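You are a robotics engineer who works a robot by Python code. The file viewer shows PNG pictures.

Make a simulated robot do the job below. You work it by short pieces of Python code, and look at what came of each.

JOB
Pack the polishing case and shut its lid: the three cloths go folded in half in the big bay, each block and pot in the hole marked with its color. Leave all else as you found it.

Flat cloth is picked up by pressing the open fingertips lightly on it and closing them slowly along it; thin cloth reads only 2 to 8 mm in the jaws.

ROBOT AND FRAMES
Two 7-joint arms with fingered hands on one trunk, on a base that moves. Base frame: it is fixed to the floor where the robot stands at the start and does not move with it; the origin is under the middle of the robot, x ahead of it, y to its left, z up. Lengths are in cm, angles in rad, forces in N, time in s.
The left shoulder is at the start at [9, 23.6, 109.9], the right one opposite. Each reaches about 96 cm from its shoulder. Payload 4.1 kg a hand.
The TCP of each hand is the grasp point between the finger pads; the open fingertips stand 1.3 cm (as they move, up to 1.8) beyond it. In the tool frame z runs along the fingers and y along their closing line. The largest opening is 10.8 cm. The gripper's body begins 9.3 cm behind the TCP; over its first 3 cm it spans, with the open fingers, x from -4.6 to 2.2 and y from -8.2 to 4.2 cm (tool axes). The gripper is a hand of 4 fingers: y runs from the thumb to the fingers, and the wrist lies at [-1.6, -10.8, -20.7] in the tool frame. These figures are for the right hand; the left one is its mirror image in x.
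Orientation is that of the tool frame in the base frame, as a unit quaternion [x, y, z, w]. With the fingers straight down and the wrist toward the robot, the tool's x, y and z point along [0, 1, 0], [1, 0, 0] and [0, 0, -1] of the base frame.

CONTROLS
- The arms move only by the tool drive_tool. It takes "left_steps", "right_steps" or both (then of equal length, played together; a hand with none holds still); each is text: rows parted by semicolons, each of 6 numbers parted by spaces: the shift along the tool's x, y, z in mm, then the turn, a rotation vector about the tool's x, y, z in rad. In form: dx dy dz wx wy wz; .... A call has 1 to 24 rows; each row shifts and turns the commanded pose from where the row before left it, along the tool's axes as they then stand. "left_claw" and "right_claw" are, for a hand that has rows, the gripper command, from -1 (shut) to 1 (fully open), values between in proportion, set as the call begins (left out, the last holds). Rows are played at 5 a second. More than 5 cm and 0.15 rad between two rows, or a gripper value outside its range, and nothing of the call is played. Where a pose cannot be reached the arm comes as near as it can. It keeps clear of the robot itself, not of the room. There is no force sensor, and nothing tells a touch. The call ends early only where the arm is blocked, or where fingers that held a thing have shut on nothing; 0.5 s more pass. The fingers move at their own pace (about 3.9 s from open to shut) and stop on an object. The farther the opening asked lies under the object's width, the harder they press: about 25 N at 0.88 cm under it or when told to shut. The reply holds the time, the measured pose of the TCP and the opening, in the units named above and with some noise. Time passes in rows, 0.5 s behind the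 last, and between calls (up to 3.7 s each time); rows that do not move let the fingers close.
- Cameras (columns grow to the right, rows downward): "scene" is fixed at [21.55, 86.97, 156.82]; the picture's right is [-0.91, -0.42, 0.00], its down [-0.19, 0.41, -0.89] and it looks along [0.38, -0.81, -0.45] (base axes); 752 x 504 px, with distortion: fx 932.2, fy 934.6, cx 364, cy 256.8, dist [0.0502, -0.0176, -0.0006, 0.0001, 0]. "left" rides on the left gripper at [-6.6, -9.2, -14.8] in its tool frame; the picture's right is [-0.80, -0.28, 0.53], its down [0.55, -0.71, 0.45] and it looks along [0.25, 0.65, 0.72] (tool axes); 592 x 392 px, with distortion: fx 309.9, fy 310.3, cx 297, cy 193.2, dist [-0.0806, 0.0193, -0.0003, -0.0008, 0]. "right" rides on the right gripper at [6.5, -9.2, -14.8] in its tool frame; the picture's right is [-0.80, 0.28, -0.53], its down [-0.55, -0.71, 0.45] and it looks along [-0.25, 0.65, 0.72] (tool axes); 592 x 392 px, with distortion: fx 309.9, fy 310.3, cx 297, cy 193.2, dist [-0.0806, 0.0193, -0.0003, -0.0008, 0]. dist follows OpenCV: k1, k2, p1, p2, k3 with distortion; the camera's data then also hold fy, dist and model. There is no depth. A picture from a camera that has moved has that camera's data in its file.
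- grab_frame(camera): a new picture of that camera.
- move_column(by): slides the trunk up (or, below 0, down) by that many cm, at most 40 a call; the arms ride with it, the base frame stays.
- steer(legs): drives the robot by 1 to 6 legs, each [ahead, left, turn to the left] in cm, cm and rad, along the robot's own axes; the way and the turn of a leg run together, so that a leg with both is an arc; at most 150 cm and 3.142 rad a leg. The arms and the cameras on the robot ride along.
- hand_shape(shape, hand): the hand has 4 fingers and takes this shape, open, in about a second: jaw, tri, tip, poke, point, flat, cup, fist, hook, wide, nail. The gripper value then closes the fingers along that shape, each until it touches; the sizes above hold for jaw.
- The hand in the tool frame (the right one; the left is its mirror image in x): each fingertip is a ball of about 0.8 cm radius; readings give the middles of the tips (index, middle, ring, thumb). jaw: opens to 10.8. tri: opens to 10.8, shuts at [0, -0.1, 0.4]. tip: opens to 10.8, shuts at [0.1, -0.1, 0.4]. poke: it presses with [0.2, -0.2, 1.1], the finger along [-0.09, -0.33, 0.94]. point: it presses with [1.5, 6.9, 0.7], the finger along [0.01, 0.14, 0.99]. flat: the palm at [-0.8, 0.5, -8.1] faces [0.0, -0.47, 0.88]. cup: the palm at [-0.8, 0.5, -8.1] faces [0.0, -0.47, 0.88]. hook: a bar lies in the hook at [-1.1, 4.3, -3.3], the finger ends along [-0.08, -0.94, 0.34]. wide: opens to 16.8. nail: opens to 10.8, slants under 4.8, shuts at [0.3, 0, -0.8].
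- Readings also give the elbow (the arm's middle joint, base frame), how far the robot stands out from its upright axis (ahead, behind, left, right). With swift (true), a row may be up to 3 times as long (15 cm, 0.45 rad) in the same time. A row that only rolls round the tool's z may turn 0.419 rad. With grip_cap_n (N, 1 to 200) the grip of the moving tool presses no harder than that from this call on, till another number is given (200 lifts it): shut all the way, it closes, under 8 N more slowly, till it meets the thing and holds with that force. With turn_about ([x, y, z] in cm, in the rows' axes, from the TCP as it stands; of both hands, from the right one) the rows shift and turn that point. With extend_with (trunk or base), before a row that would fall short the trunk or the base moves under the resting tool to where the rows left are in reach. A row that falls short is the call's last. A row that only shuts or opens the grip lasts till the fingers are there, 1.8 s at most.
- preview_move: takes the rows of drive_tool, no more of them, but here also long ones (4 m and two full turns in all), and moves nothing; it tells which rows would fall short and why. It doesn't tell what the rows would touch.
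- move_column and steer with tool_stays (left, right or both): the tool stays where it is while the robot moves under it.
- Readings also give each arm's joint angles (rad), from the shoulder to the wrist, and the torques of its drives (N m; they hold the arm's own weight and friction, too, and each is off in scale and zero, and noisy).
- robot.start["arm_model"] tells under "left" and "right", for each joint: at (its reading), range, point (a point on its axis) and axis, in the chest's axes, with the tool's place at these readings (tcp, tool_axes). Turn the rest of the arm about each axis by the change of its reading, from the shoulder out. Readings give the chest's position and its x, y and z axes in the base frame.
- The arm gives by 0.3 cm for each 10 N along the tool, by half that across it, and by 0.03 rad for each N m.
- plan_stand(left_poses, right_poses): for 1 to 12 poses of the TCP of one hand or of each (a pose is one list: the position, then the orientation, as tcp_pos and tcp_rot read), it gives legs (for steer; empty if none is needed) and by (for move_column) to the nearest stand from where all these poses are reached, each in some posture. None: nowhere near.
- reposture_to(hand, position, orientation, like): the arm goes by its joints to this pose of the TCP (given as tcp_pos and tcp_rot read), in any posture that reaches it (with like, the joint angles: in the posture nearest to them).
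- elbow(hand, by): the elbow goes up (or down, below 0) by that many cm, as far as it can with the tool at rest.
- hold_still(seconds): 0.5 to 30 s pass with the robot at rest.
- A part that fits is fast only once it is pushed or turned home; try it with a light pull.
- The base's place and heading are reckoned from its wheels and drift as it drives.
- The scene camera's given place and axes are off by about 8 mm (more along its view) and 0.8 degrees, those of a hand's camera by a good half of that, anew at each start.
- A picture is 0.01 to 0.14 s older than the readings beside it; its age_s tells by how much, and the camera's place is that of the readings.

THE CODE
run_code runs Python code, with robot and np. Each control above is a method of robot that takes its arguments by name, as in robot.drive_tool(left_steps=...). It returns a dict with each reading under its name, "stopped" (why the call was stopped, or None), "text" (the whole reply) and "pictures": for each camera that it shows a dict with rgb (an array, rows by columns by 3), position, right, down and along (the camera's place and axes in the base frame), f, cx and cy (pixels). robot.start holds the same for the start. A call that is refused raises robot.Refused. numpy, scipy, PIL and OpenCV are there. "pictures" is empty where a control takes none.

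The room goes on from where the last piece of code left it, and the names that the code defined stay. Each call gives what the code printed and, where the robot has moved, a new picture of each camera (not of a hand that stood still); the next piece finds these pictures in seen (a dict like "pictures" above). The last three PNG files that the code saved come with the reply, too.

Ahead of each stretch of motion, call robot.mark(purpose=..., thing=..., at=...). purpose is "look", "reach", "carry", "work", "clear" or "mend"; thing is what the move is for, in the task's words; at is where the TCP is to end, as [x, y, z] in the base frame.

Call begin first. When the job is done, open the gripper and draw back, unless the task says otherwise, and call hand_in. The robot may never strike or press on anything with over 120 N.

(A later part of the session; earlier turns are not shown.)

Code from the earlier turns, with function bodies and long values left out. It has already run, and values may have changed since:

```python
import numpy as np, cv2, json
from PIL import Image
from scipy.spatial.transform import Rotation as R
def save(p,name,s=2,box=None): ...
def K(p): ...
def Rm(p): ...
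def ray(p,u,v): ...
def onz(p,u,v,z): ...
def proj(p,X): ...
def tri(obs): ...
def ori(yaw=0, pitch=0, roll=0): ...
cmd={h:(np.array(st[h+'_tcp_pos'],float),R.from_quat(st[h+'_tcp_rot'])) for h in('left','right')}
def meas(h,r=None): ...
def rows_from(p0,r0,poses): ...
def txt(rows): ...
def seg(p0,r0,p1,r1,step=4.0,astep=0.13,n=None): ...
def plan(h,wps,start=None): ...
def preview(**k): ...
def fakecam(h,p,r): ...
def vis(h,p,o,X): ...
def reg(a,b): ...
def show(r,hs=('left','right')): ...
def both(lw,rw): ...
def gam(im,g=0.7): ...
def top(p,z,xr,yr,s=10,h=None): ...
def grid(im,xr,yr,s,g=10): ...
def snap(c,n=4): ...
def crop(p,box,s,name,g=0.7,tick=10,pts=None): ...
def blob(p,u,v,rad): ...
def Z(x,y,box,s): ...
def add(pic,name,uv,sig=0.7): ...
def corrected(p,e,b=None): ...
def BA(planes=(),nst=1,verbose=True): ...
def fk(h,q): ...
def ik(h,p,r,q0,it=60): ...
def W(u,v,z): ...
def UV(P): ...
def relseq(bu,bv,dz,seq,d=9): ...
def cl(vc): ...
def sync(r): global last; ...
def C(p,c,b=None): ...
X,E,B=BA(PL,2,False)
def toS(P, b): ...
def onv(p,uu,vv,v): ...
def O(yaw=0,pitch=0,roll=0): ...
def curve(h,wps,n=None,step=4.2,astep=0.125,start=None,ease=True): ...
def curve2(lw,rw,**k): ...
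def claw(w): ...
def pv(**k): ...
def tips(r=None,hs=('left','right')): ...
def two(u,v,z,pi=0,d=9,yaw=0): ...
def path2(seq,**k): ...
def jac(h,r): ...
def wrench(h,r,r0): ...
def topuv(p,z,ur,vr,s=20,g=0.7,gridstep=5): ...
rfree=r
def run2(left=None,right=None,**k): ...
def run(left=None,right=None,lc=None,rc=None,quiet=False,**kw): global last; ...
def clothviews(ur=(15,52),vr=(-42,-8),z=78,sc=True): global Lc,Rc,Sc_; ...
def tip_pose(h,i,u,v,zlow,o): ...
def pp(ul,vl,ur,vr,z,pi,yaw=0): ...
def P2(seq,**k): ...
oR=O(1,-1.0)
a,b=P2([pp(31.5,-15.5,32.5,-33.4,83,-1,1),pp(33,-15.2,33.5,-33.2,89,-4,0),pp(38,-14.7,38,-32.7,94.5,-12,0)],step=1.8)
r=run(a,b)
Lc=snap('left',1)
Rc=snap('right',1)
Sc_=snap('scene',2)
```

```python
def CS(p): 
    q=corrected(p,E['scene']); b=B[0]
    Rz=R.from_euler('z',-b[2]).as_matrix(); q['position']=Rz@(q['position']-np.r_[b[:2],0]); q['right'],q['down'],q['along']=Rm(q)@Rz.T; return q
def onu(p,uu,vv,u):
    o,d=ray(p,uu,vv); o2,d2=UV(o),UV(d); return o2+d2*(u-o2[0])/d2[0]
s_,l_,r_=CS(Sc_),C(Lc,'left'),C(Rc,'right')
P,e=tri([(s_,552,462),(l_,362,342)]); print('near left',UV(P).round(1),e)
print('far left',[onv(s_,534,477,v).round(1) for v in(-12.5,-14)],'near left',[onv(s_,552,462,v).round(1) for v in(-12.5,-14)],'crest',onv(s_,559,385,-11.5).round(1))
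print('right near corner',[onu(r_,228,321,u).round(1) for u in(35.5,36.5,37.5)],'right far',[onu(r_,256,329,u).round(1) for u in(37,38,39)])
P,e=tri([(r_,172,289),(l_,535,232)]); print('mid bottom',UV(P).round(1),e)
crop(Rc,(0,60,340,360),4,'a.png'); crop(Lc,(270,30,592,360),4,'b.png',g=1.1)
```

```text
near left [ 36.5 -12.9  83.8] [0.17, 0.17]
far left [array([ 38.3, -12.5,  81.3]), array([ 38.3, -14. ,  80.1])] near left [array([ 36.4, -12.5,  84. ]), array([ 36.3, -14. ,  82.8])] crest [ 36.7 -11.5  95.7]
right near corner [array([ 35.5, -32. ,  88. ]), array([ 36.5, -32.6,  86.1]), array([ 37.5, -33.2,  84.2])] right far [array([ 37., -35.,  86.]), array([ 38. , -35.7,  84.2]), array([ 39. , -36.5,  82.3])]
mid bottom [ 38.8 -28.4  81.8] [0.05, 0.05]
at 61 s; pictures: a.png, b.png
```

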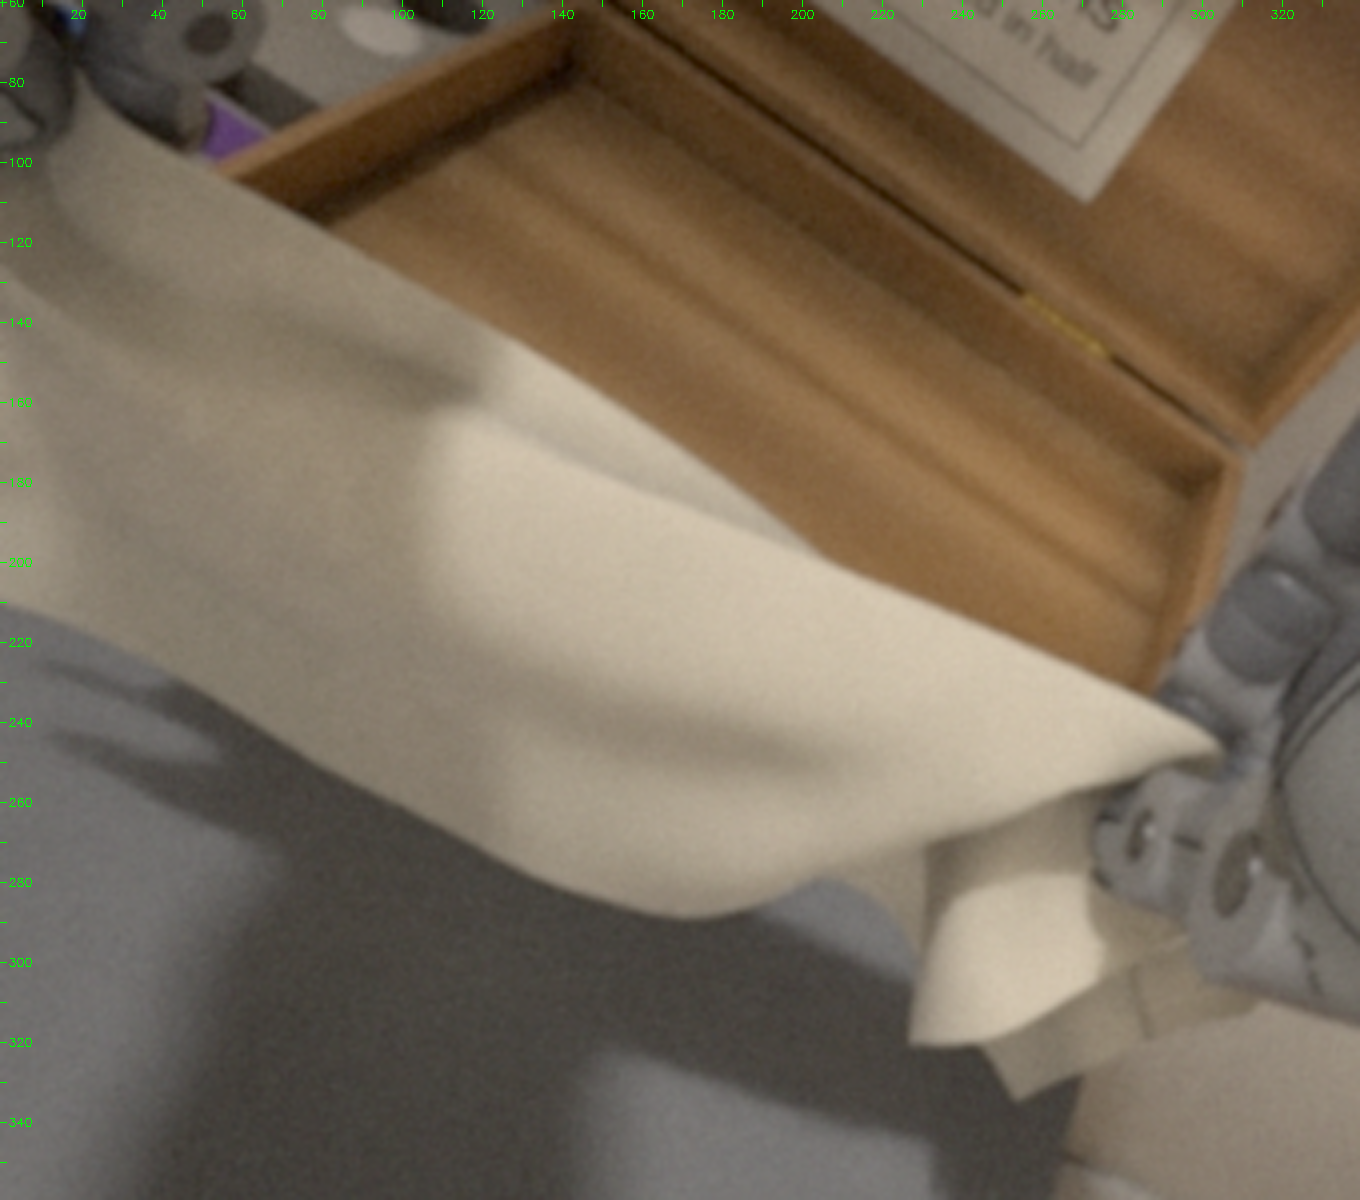

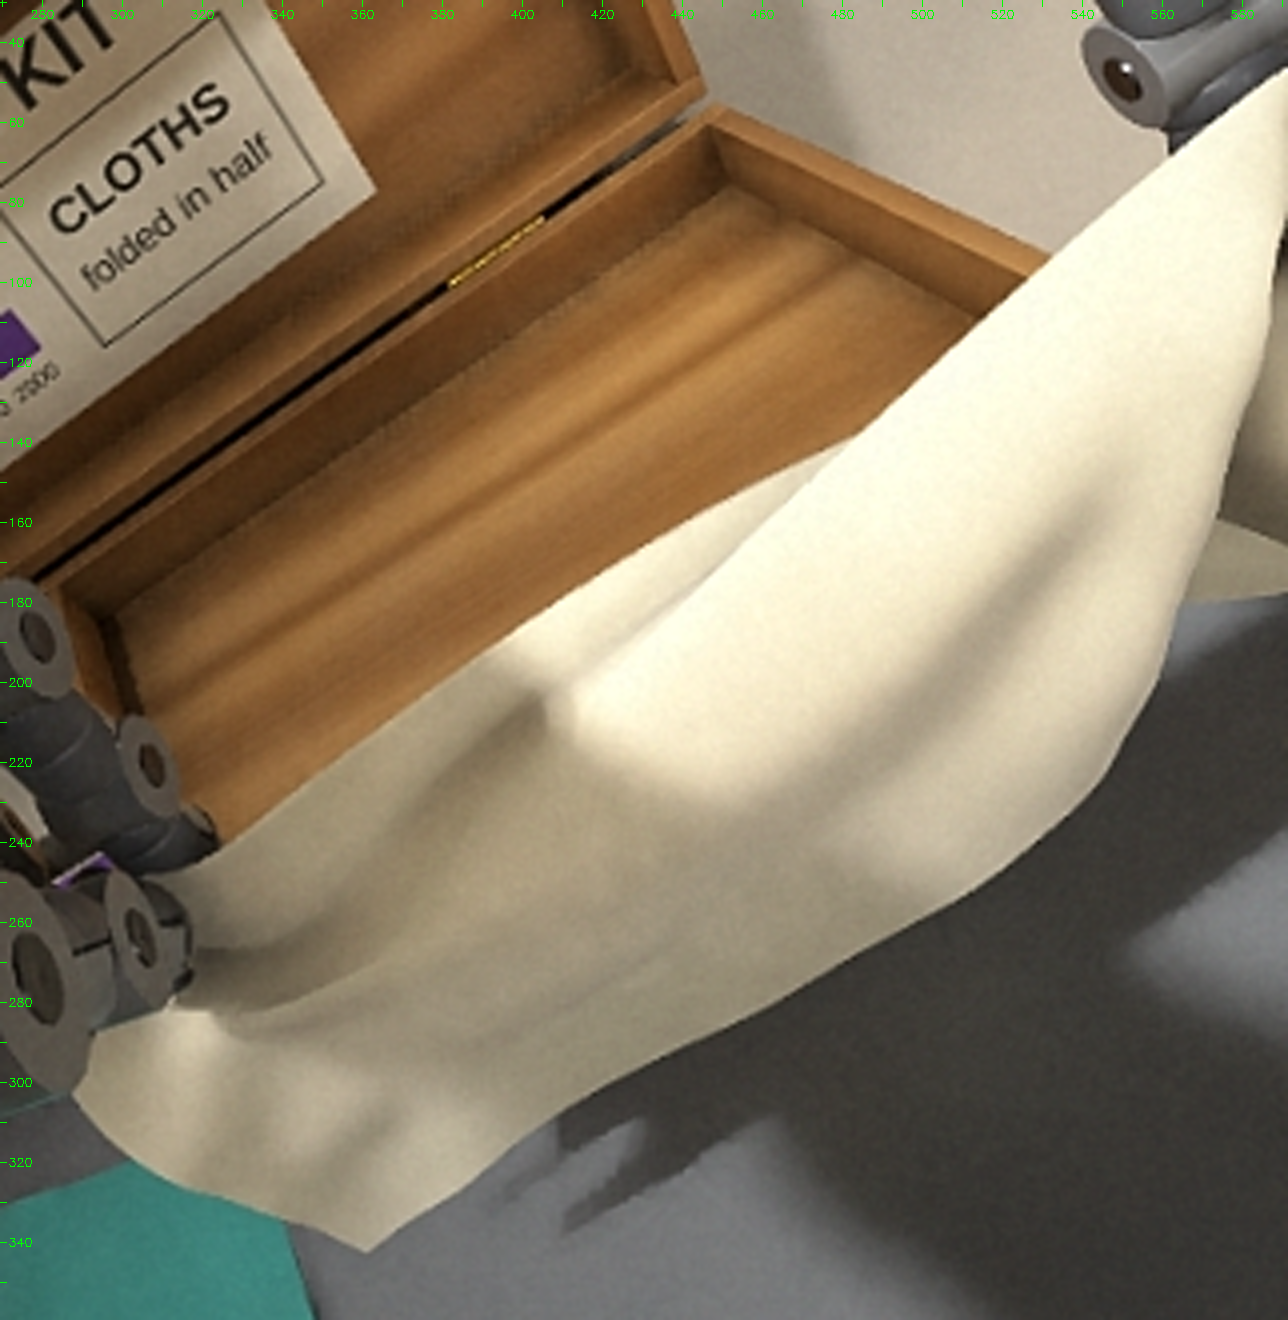

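```python
P,e=tri([(l_,451.5,76.5),(r_,296,183),(s_,353,357)]); print('floor corner',UV(P).round(2),e)
P,e=tri([(l_,447,61),(r_,303,176),(s_,353.5,343)]); print('top inner corner',UV(P).round(2),e)
vl,vr=-14.4,-32.5
def lay(ul,zl,ur,zr,pi): return (W(ul,vl,zl),O(0,pi)),(W(ur,vr,zr),O(0,pi))
a,b=P2([lay(44,96,44,95.5,-12),lay(50.5,95.6,50.5,94.8,-12)],step=2.2)
st_=(a[-1],b[-1])
seq=[lay(51.7,92.3,51.7,91.3,-12),lay(53.6,89.5,53.6,88.5,-12),lay(58,85.2,57.6,84.6,-13),lay(61.4,81.3,60.4,81.3,-14)]
a2=curve('left',[s[0] for s in seq],start=st_[0],step=1.4); b2=curve('right',[s[1] for s in seq],start=st_[1],step=1.4,n=len(a2))
print(len(a),len(a2),pv(left=a+a2,right=b+b2))
```

```text
floor corner [ 66.7  -37.67  78.74] [0.08, 0.06, 0.07]
top inner corner [ 66.6  -37.75  81.12] [0.23, 0.38, 0.16]
7 15 every row is in reach
at 61 s; pictures: scene
```

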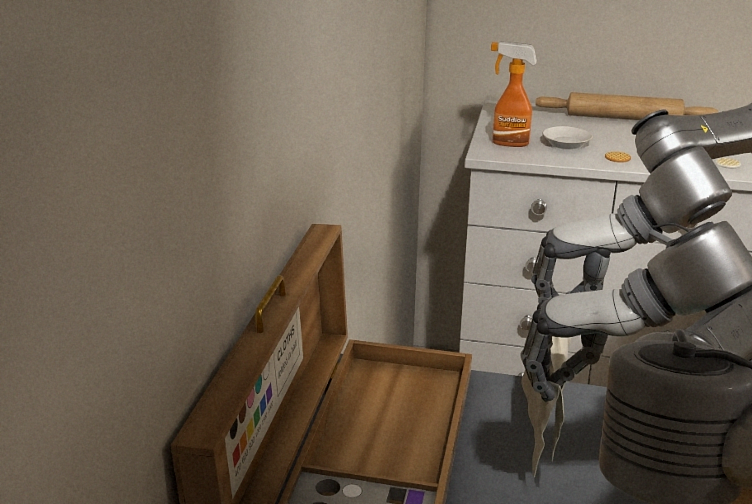

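```python
seq=[lay(44,96,44,95.5,-12),lay(50.3,95.6,50.3,94.8,-12),lay(51.7,92.3,51.7,91.3,-12),lay(53.6,89.3,53.6,88.3,-12)]
a,b=P2(seq,step=1.7)
r=run(a,b)
def look3(box=(280,230,632,504),s=3.5):
    global Lc,Rc,Sc_
    Lc=snap('left',2);Rc=snap('right',2);Sc_=snap('scene',2); crop(Sc_,box,s,'a.png')
look3()
```

```text
left pos [55.49 -2.12 89.26] err [ 0.03 -0.05 -0.04] aerr [ 0.  -0.   0.1] w 0.0 elbow [23.7, 25.7, 113.0] q [1.511, 0.26, -1.58, 1.468, 0.637, -1.321, 1.773]
right pos [ 59.43 -19.68  88.03] err [-0.07  0.03 -0.27] aerr [-0.2  0.3  0.1] w 0.02 elbow [23.5, -50.1, 106.4] q [0.799, 1.119, -0.677, 1.641, -2.316, 0.988, -2.447]
t 64.4 stopped None chest [-17.37, -3.95, 114.57]
at 65 s; pictures: scene, right, left, a.png
```

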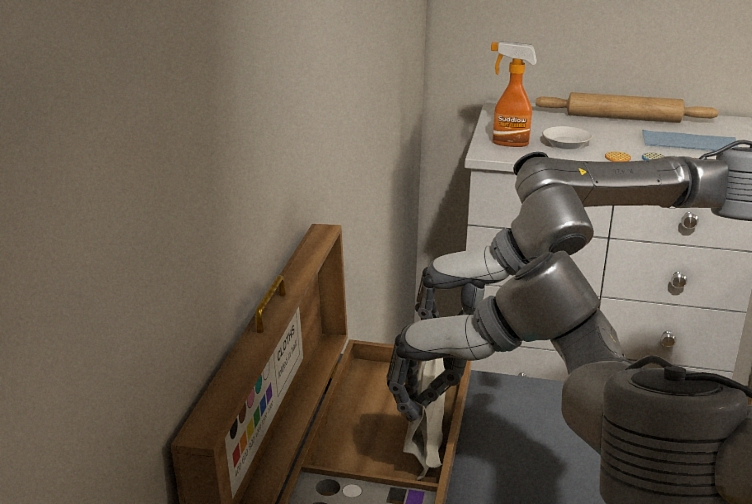

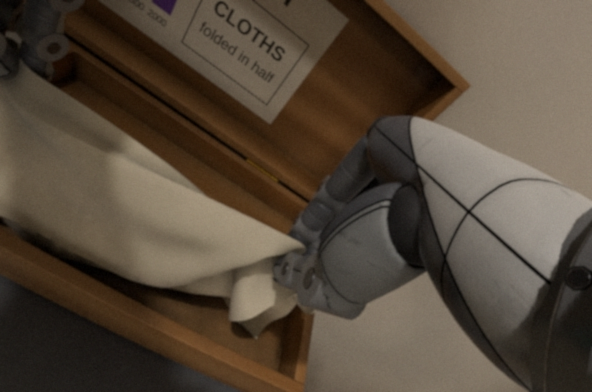

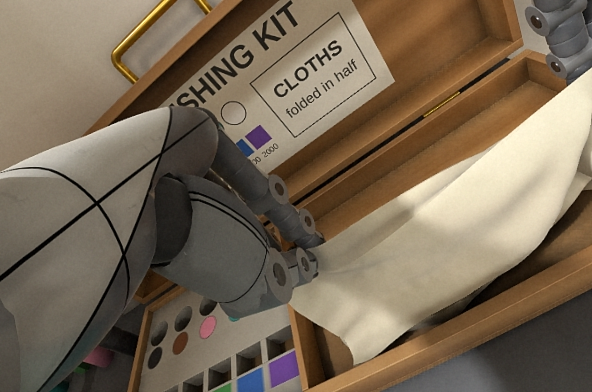

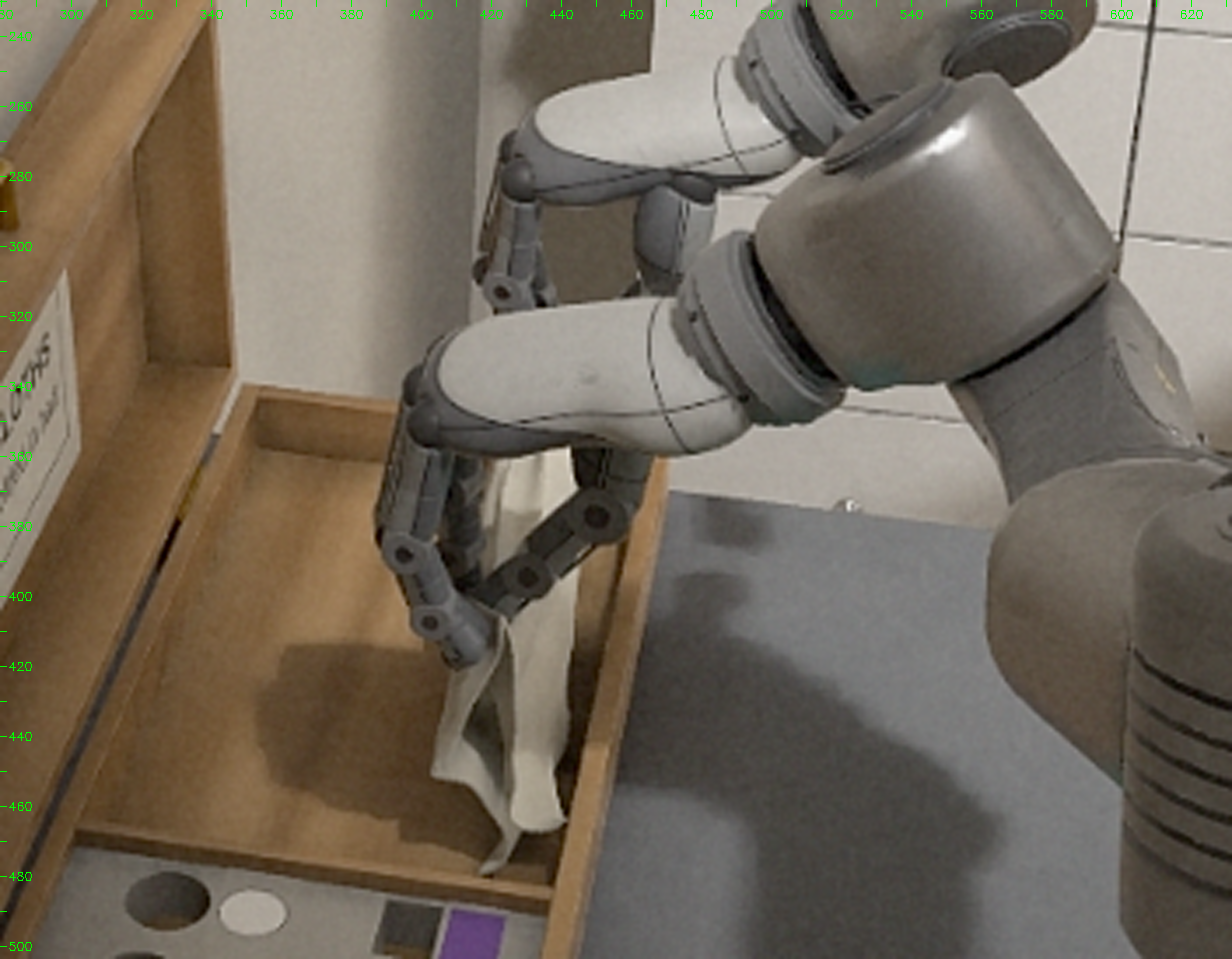

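```python
seq=[lay(58,85.2,57.8,84.4,-13),lay(61.4,81.3,60.8,81.3,-14)]
a,b=P2(seq,step=1.4)
r=run(a,b); look3()
```

```text
left pos [63.13 -0.36 81.21] err [ 0.06 -0.03 -0.09] aerr [0.  0.1 0.1] w 0.0 elbow [23.1, 20.51, 107.3] q [1.414, 0.087, -1.669, 0.988, 0.579, -1.021, 1.689]
right pos [ 66.4  -18.05  81.02] err [-0.12  0.06 -0.28] aerr [-0.2  0.2  0.1] w 0.02 elbow [26.0, -44.7, 102.2] q [0.82, 0.93, -0.719, 1.309, -2.389, 0.791, -2.569]
t 67.7 stopped None chest [-17.35, -3.95, 114.65]
at 68 s; pictures: scene, right, left, a.png
```

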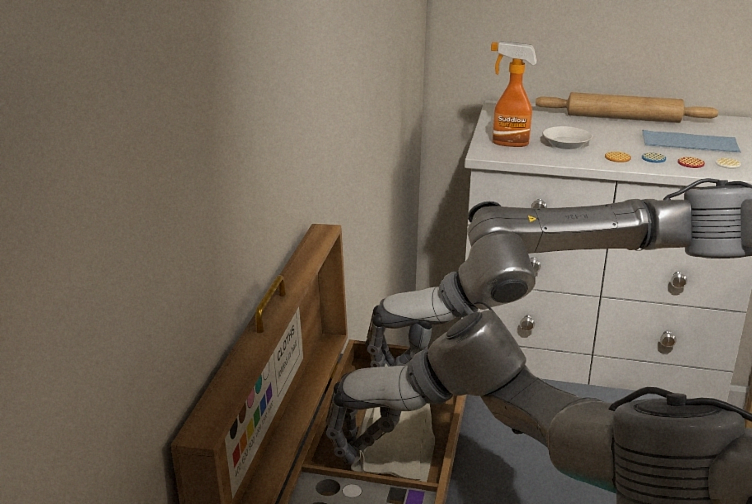

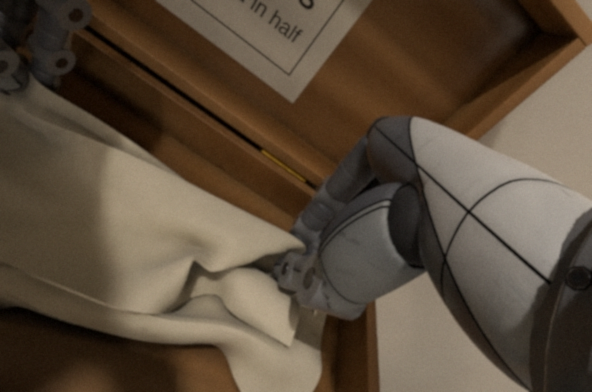

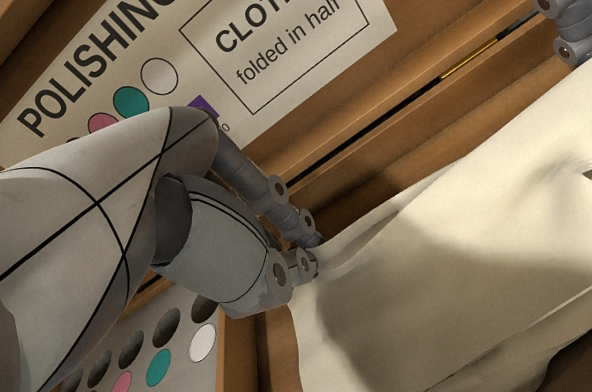

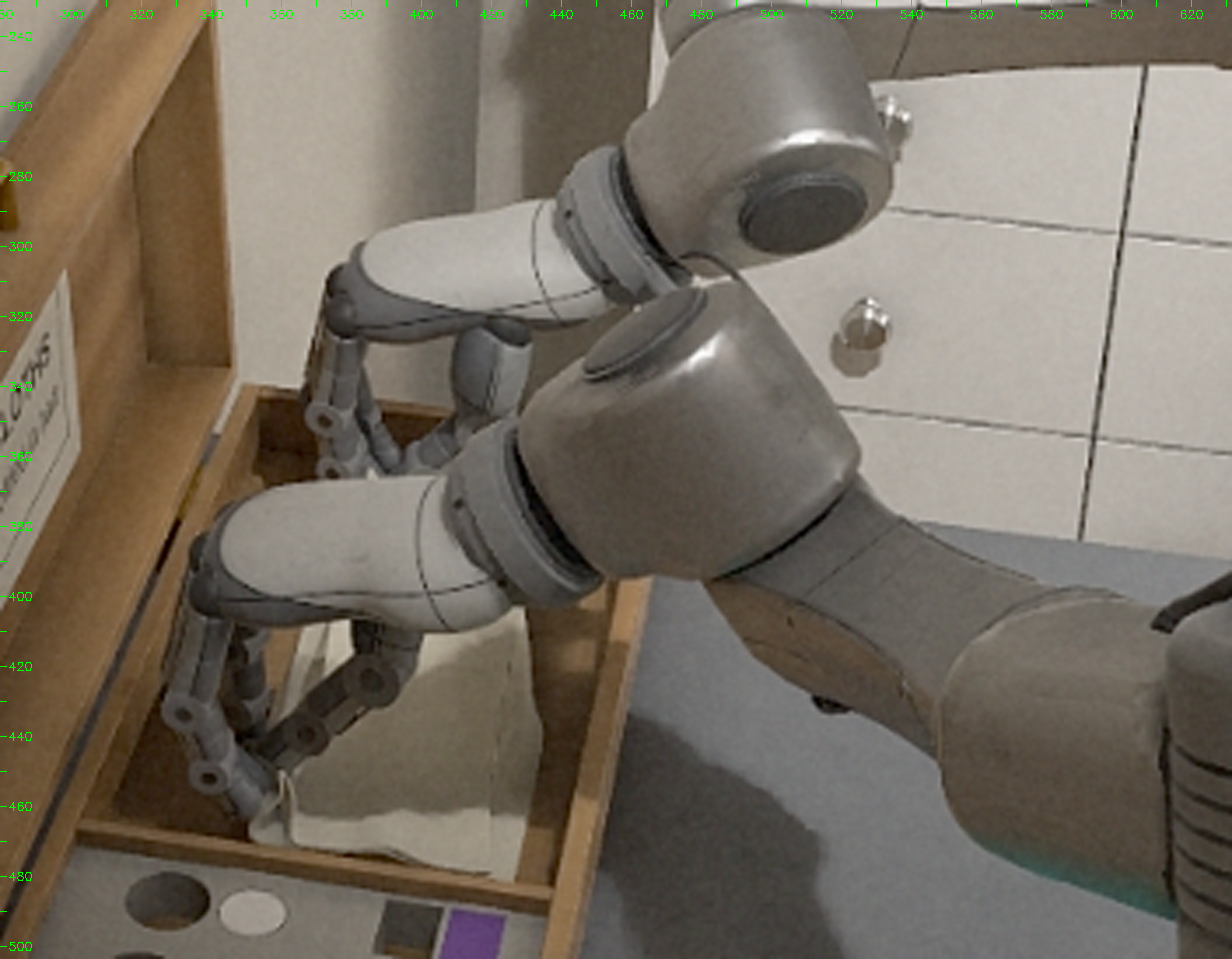

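```python
robot.mark(purpose='clear',thing='cream cloth',at=W(55,-23.5,91).round(1).tolist())
l,rr=lay(61.9,81.3,61.9,81.3,-15)
a=seg(*cmd['left'],*l,n=6); b=seg(*cmd['right'],*rr,n=6)
r=run(a,b,lc=claw(3),rc=claw(3),quiet=True)
a,b=P2([lay(62.3,84,62.3,84,-15),lay(56,90,56,90,-6),lay(52,91,52,91,0)],step=2.5)
r=run(a,b); look3()
Image.fromarray(np.hstack([topuv(C(Lc,'left'),79.1,(44,70),(-42,-6)),topuv(C(Rc,'right'),79.1,(44,70),(-42,-6))])).save('b.png')
```

```text
left pos [53.92 -2.34 90.93] err [ 0.02  0.09 -0.07] aerr [ 0.  -0.3 -0.2] w 3.06 elbow [23.9, 25.6, 115.2] q [1.557, 0.272, -1.494, 1.445, 0.902, -1.328, 1.627]
right pos [ 57.93 -20.07  90.75] err [-0.01  0.   -0.25] aerr [-0.1 -0.1 -0.1] w 2.94 elbow [25.2, -48.8, 108.9] q [0.908, 1.117, -0.693, 1.555, -2.107, 1.185, -2.571]
t 71.4 stopped None chest [-17.37, -3.95, 114.64]
at 71 s; pictures: scene, right, left, a.png, b.png
```

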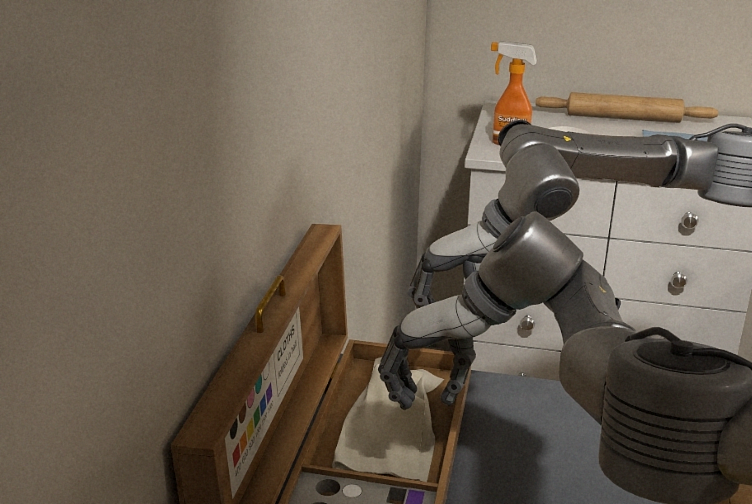

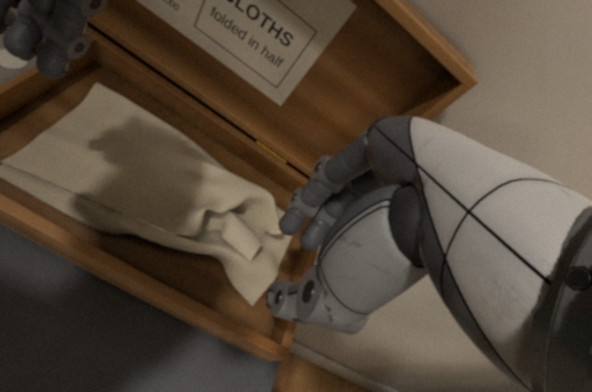

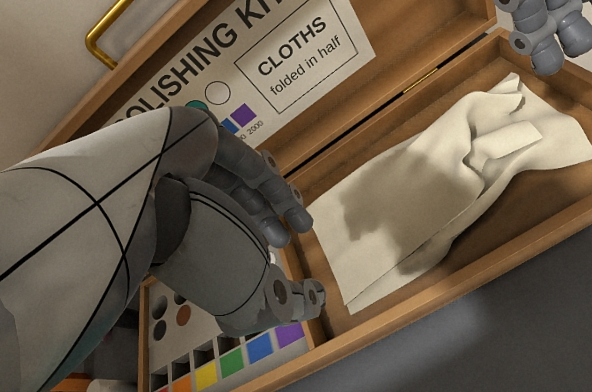

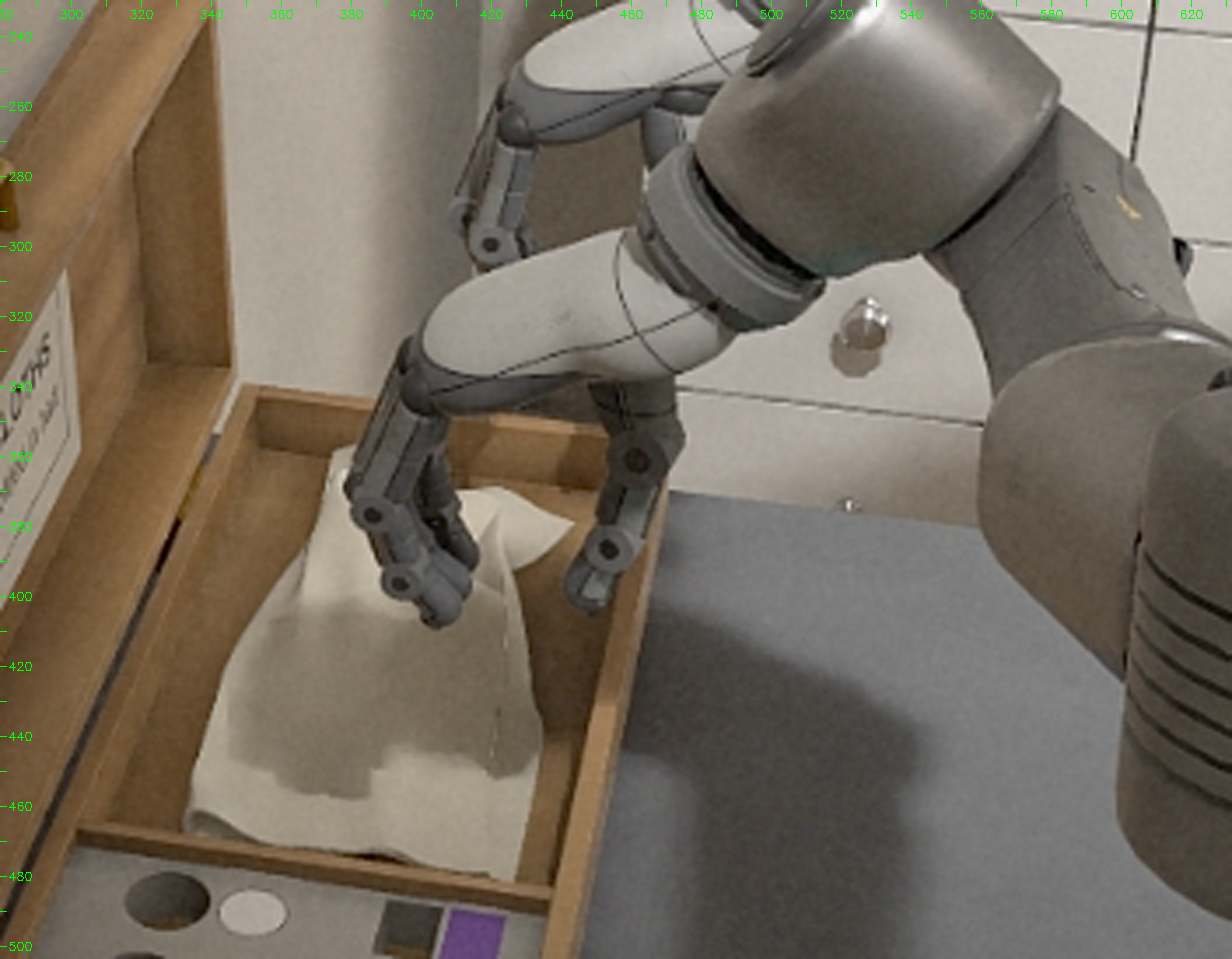

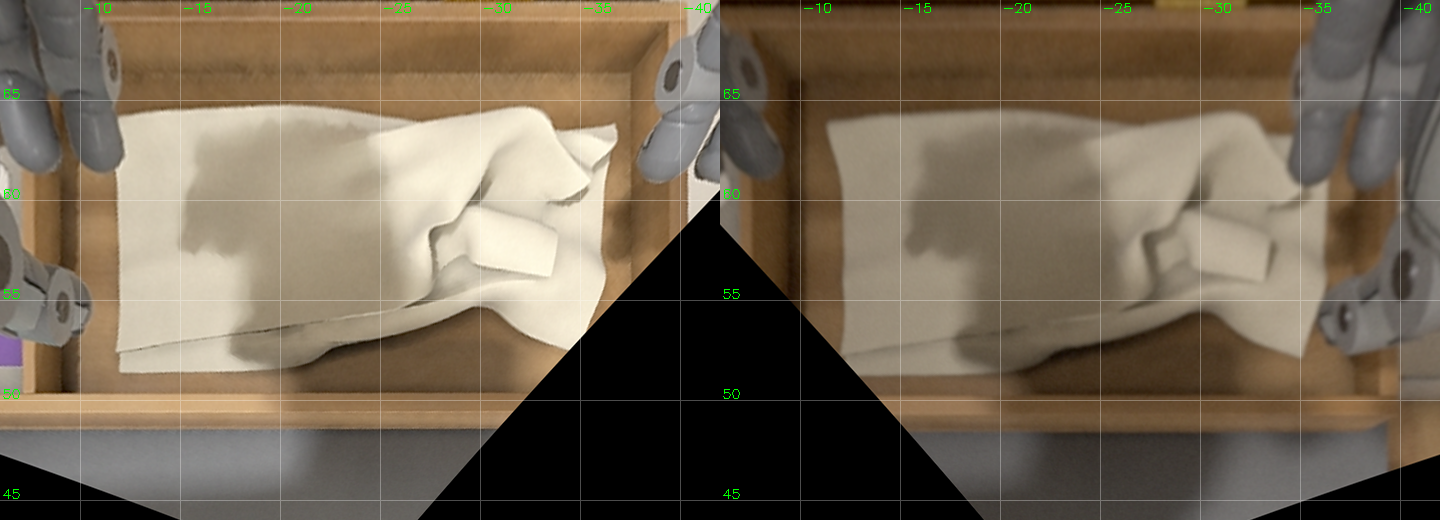

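```python
Lc=snap('left',4);Rc=snap('right',5)
crop(Lc,(410,50,592,260),6,'a.png',g=1.2); crop(Rc,(140,150,320,320),7,'b.png',g=0.6)
```

```text
at 71 s; pictures: a.png, b.png
```

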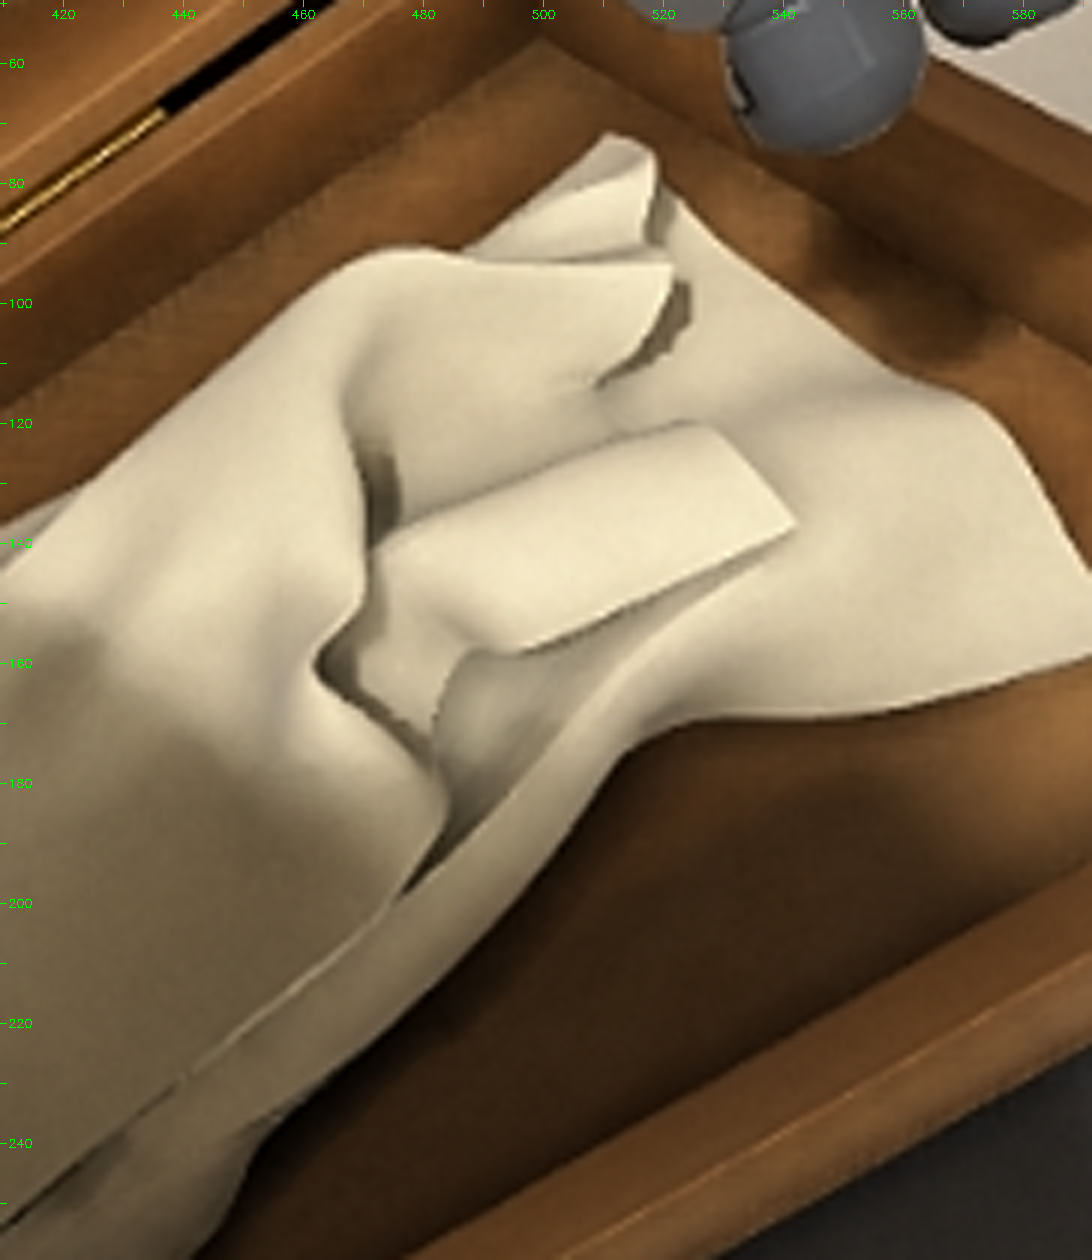

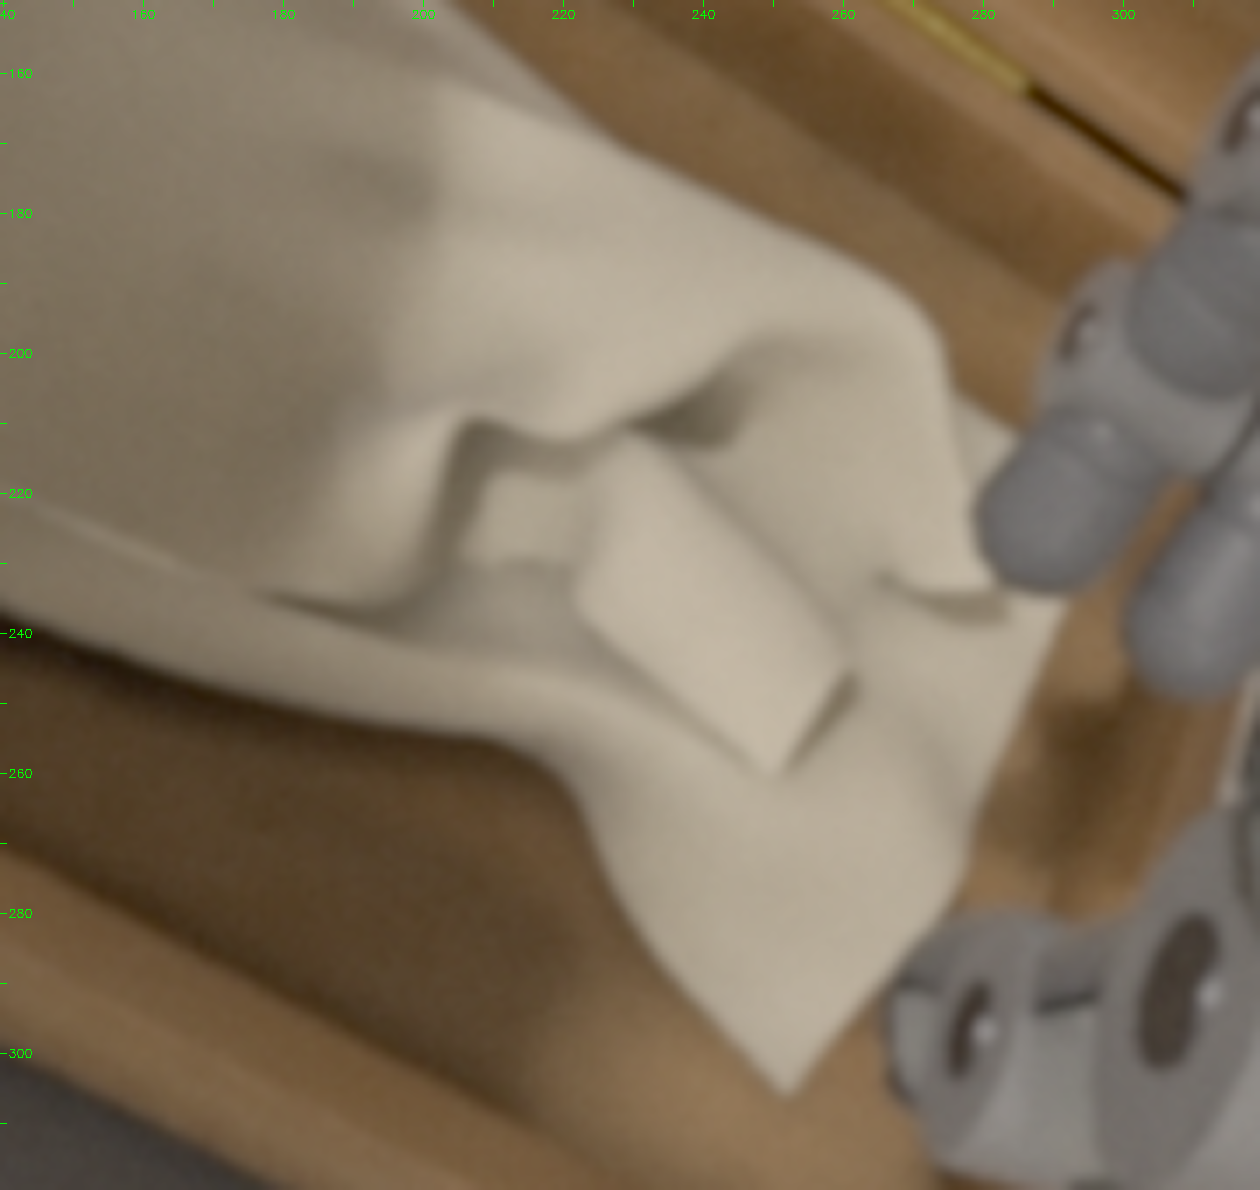

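```python
l_,r_=C(Lc,'left'),C(Rc,'right')
for nm,a,b in[('corner',(542,136.5),(250,261)),('flapL',(494,158),(221,236)),('flapBack',(526,120),(261,246)),('ridge',(462,160),(206,209))]:
    P,e=tri([(l_,*a),(r_,*b)]); print(nm,UV(P).round(2),e)
o=O(0,-20)
T=np.array([-0.4,-3.8,0.28])
def thumbR(u,v,z,o=o): return (W(u,v,z+0.8)-o.apply(T),o)
robot.mark(purpose='mend',thing='cream cloth',at=W(60.5,-32,81).round(1).tolist())
b=curve('right',[thumbR(56.8,-32.3,83),thumbR(57.0,-32.3,81)],step=1.8)
r=run(right=b,rc=claw(6),quiet=True); rf=r
b=seg(*cmd['right'],*thumbR(57.0,-32.3,79.15),n=3)
r=run(right=b); tips(hs=['right']); print(wrench('right',r,rf)); look3()
```

```text
corner [ 55.39 -32.82  80.45] [0.16, 0.16]
flapL [ 56.86 -29.6   78.97] [0.17, 0.17]
flapBack [ 57.74 -33.4   79.83] [0.2, 0.2]
ridge [ 57.12 -26.95  81.24] [0.12, 0.12]
right pos [ 65.94 -17.62  81.49] err [-0.13 -0.03 -0.02] aerr [ 0.   0.3 -0.1] w 5.73 elbow [25.0, -45.8, 101.7] q [0.78, 0.949, -0.716, 1.403, -2.529, 0.738, -2.429]
t 74.7 stopped None chest [-17.48, -3.93, 114.66]
right w 5.73 tips [[0.92, 3.67, 0.4], [-0.94, 3.69, 0.39], [-2.82, 3.84, 0.06], [-0.38, -3.79, 0.3]] low z [81.55 81.56 81.92 79.13] tau [18.65, 10.64, 7.28, 1.35, 0.56, -0.69, 0.14]
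[-3.8  -0.54  5.3  -0.13 -0.23 -0.16]
at 75 s; pictures: scene, right, a.png
```

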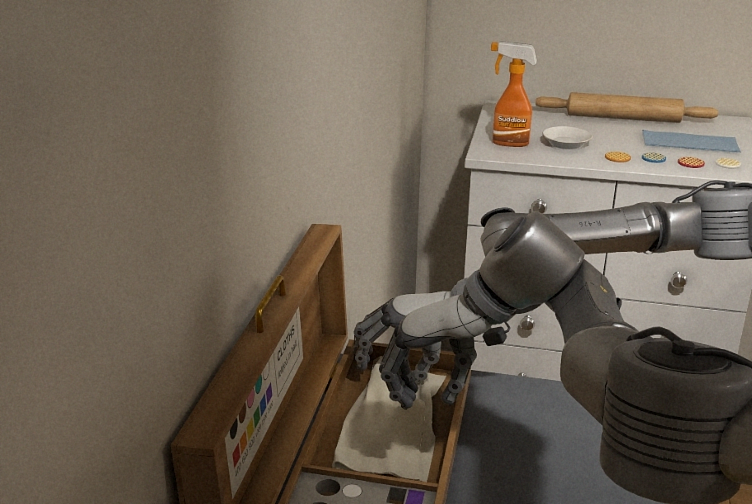

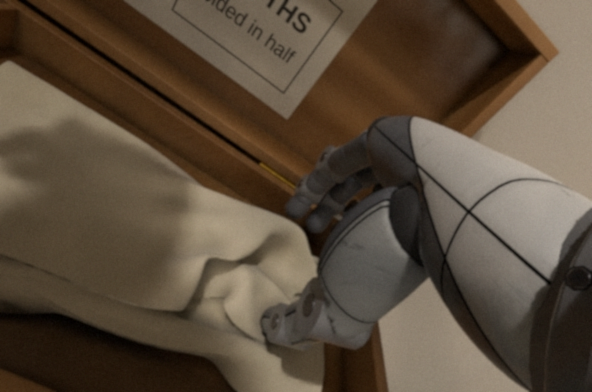

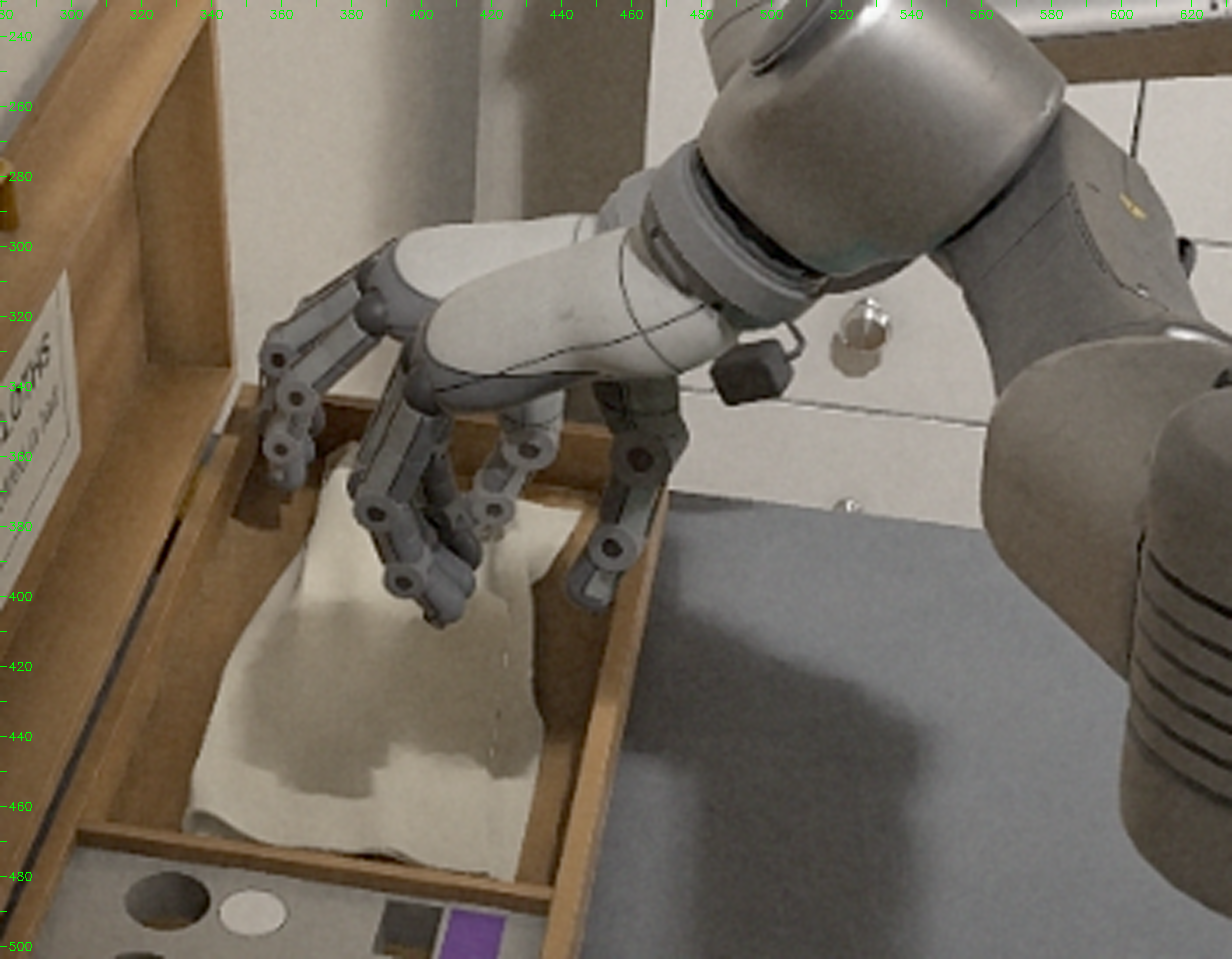

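```python
b=seg(*cmd['right'],*thumbR(55.0,-33.6,79.1),n=5)
r=run(right=b); tips(hs=['right']); print(wrench('right',r,rf))
def bayview(z=79.1):
    global Lc,Rc
    Lc=snap('left',2);Rc=snap('right',2)
    Image.fromarray(np.hstack([topuv(C(Lc,'left'),z,(44,70),(-42,-6)),topuv(C(Rc,'right'),z,(44,70),(-42,-6))])).save('b.png')
bayview(); crop(Lc,(380,30,592,300),4,'a.png',g=1.0)
```

```text
right pos [ 64.31 -19.24  81.41] err [-0.1   0.07 -0.05] aerr [0.2 0.3 0. ] w 5.88 elbow [23.6, -47.7, 101.5] q [0.726, 0.993, -0.682, 1.475, -2.532, 0.747, -2.416]
t 76.1 stopped None chest [-17.43, -3.92, 114.56]
right w 5.88 tips [[0.92, 3.67, 0.4], [-0.94, 3.69, 0.39], [-2.82, 3.84, 0.06], [-0.43, -3.64, 0.25]] low z [81.47 81.48 81.84 79.15] tau [16.24, 12.24, 7.23, 1.73, 0.54, -0.15, 0.1]
[ 3.73  1.63  4.26 -0.19  0.4  -0.1 ]
at 76 s; pictures: scene, right, b.png, a.png
```

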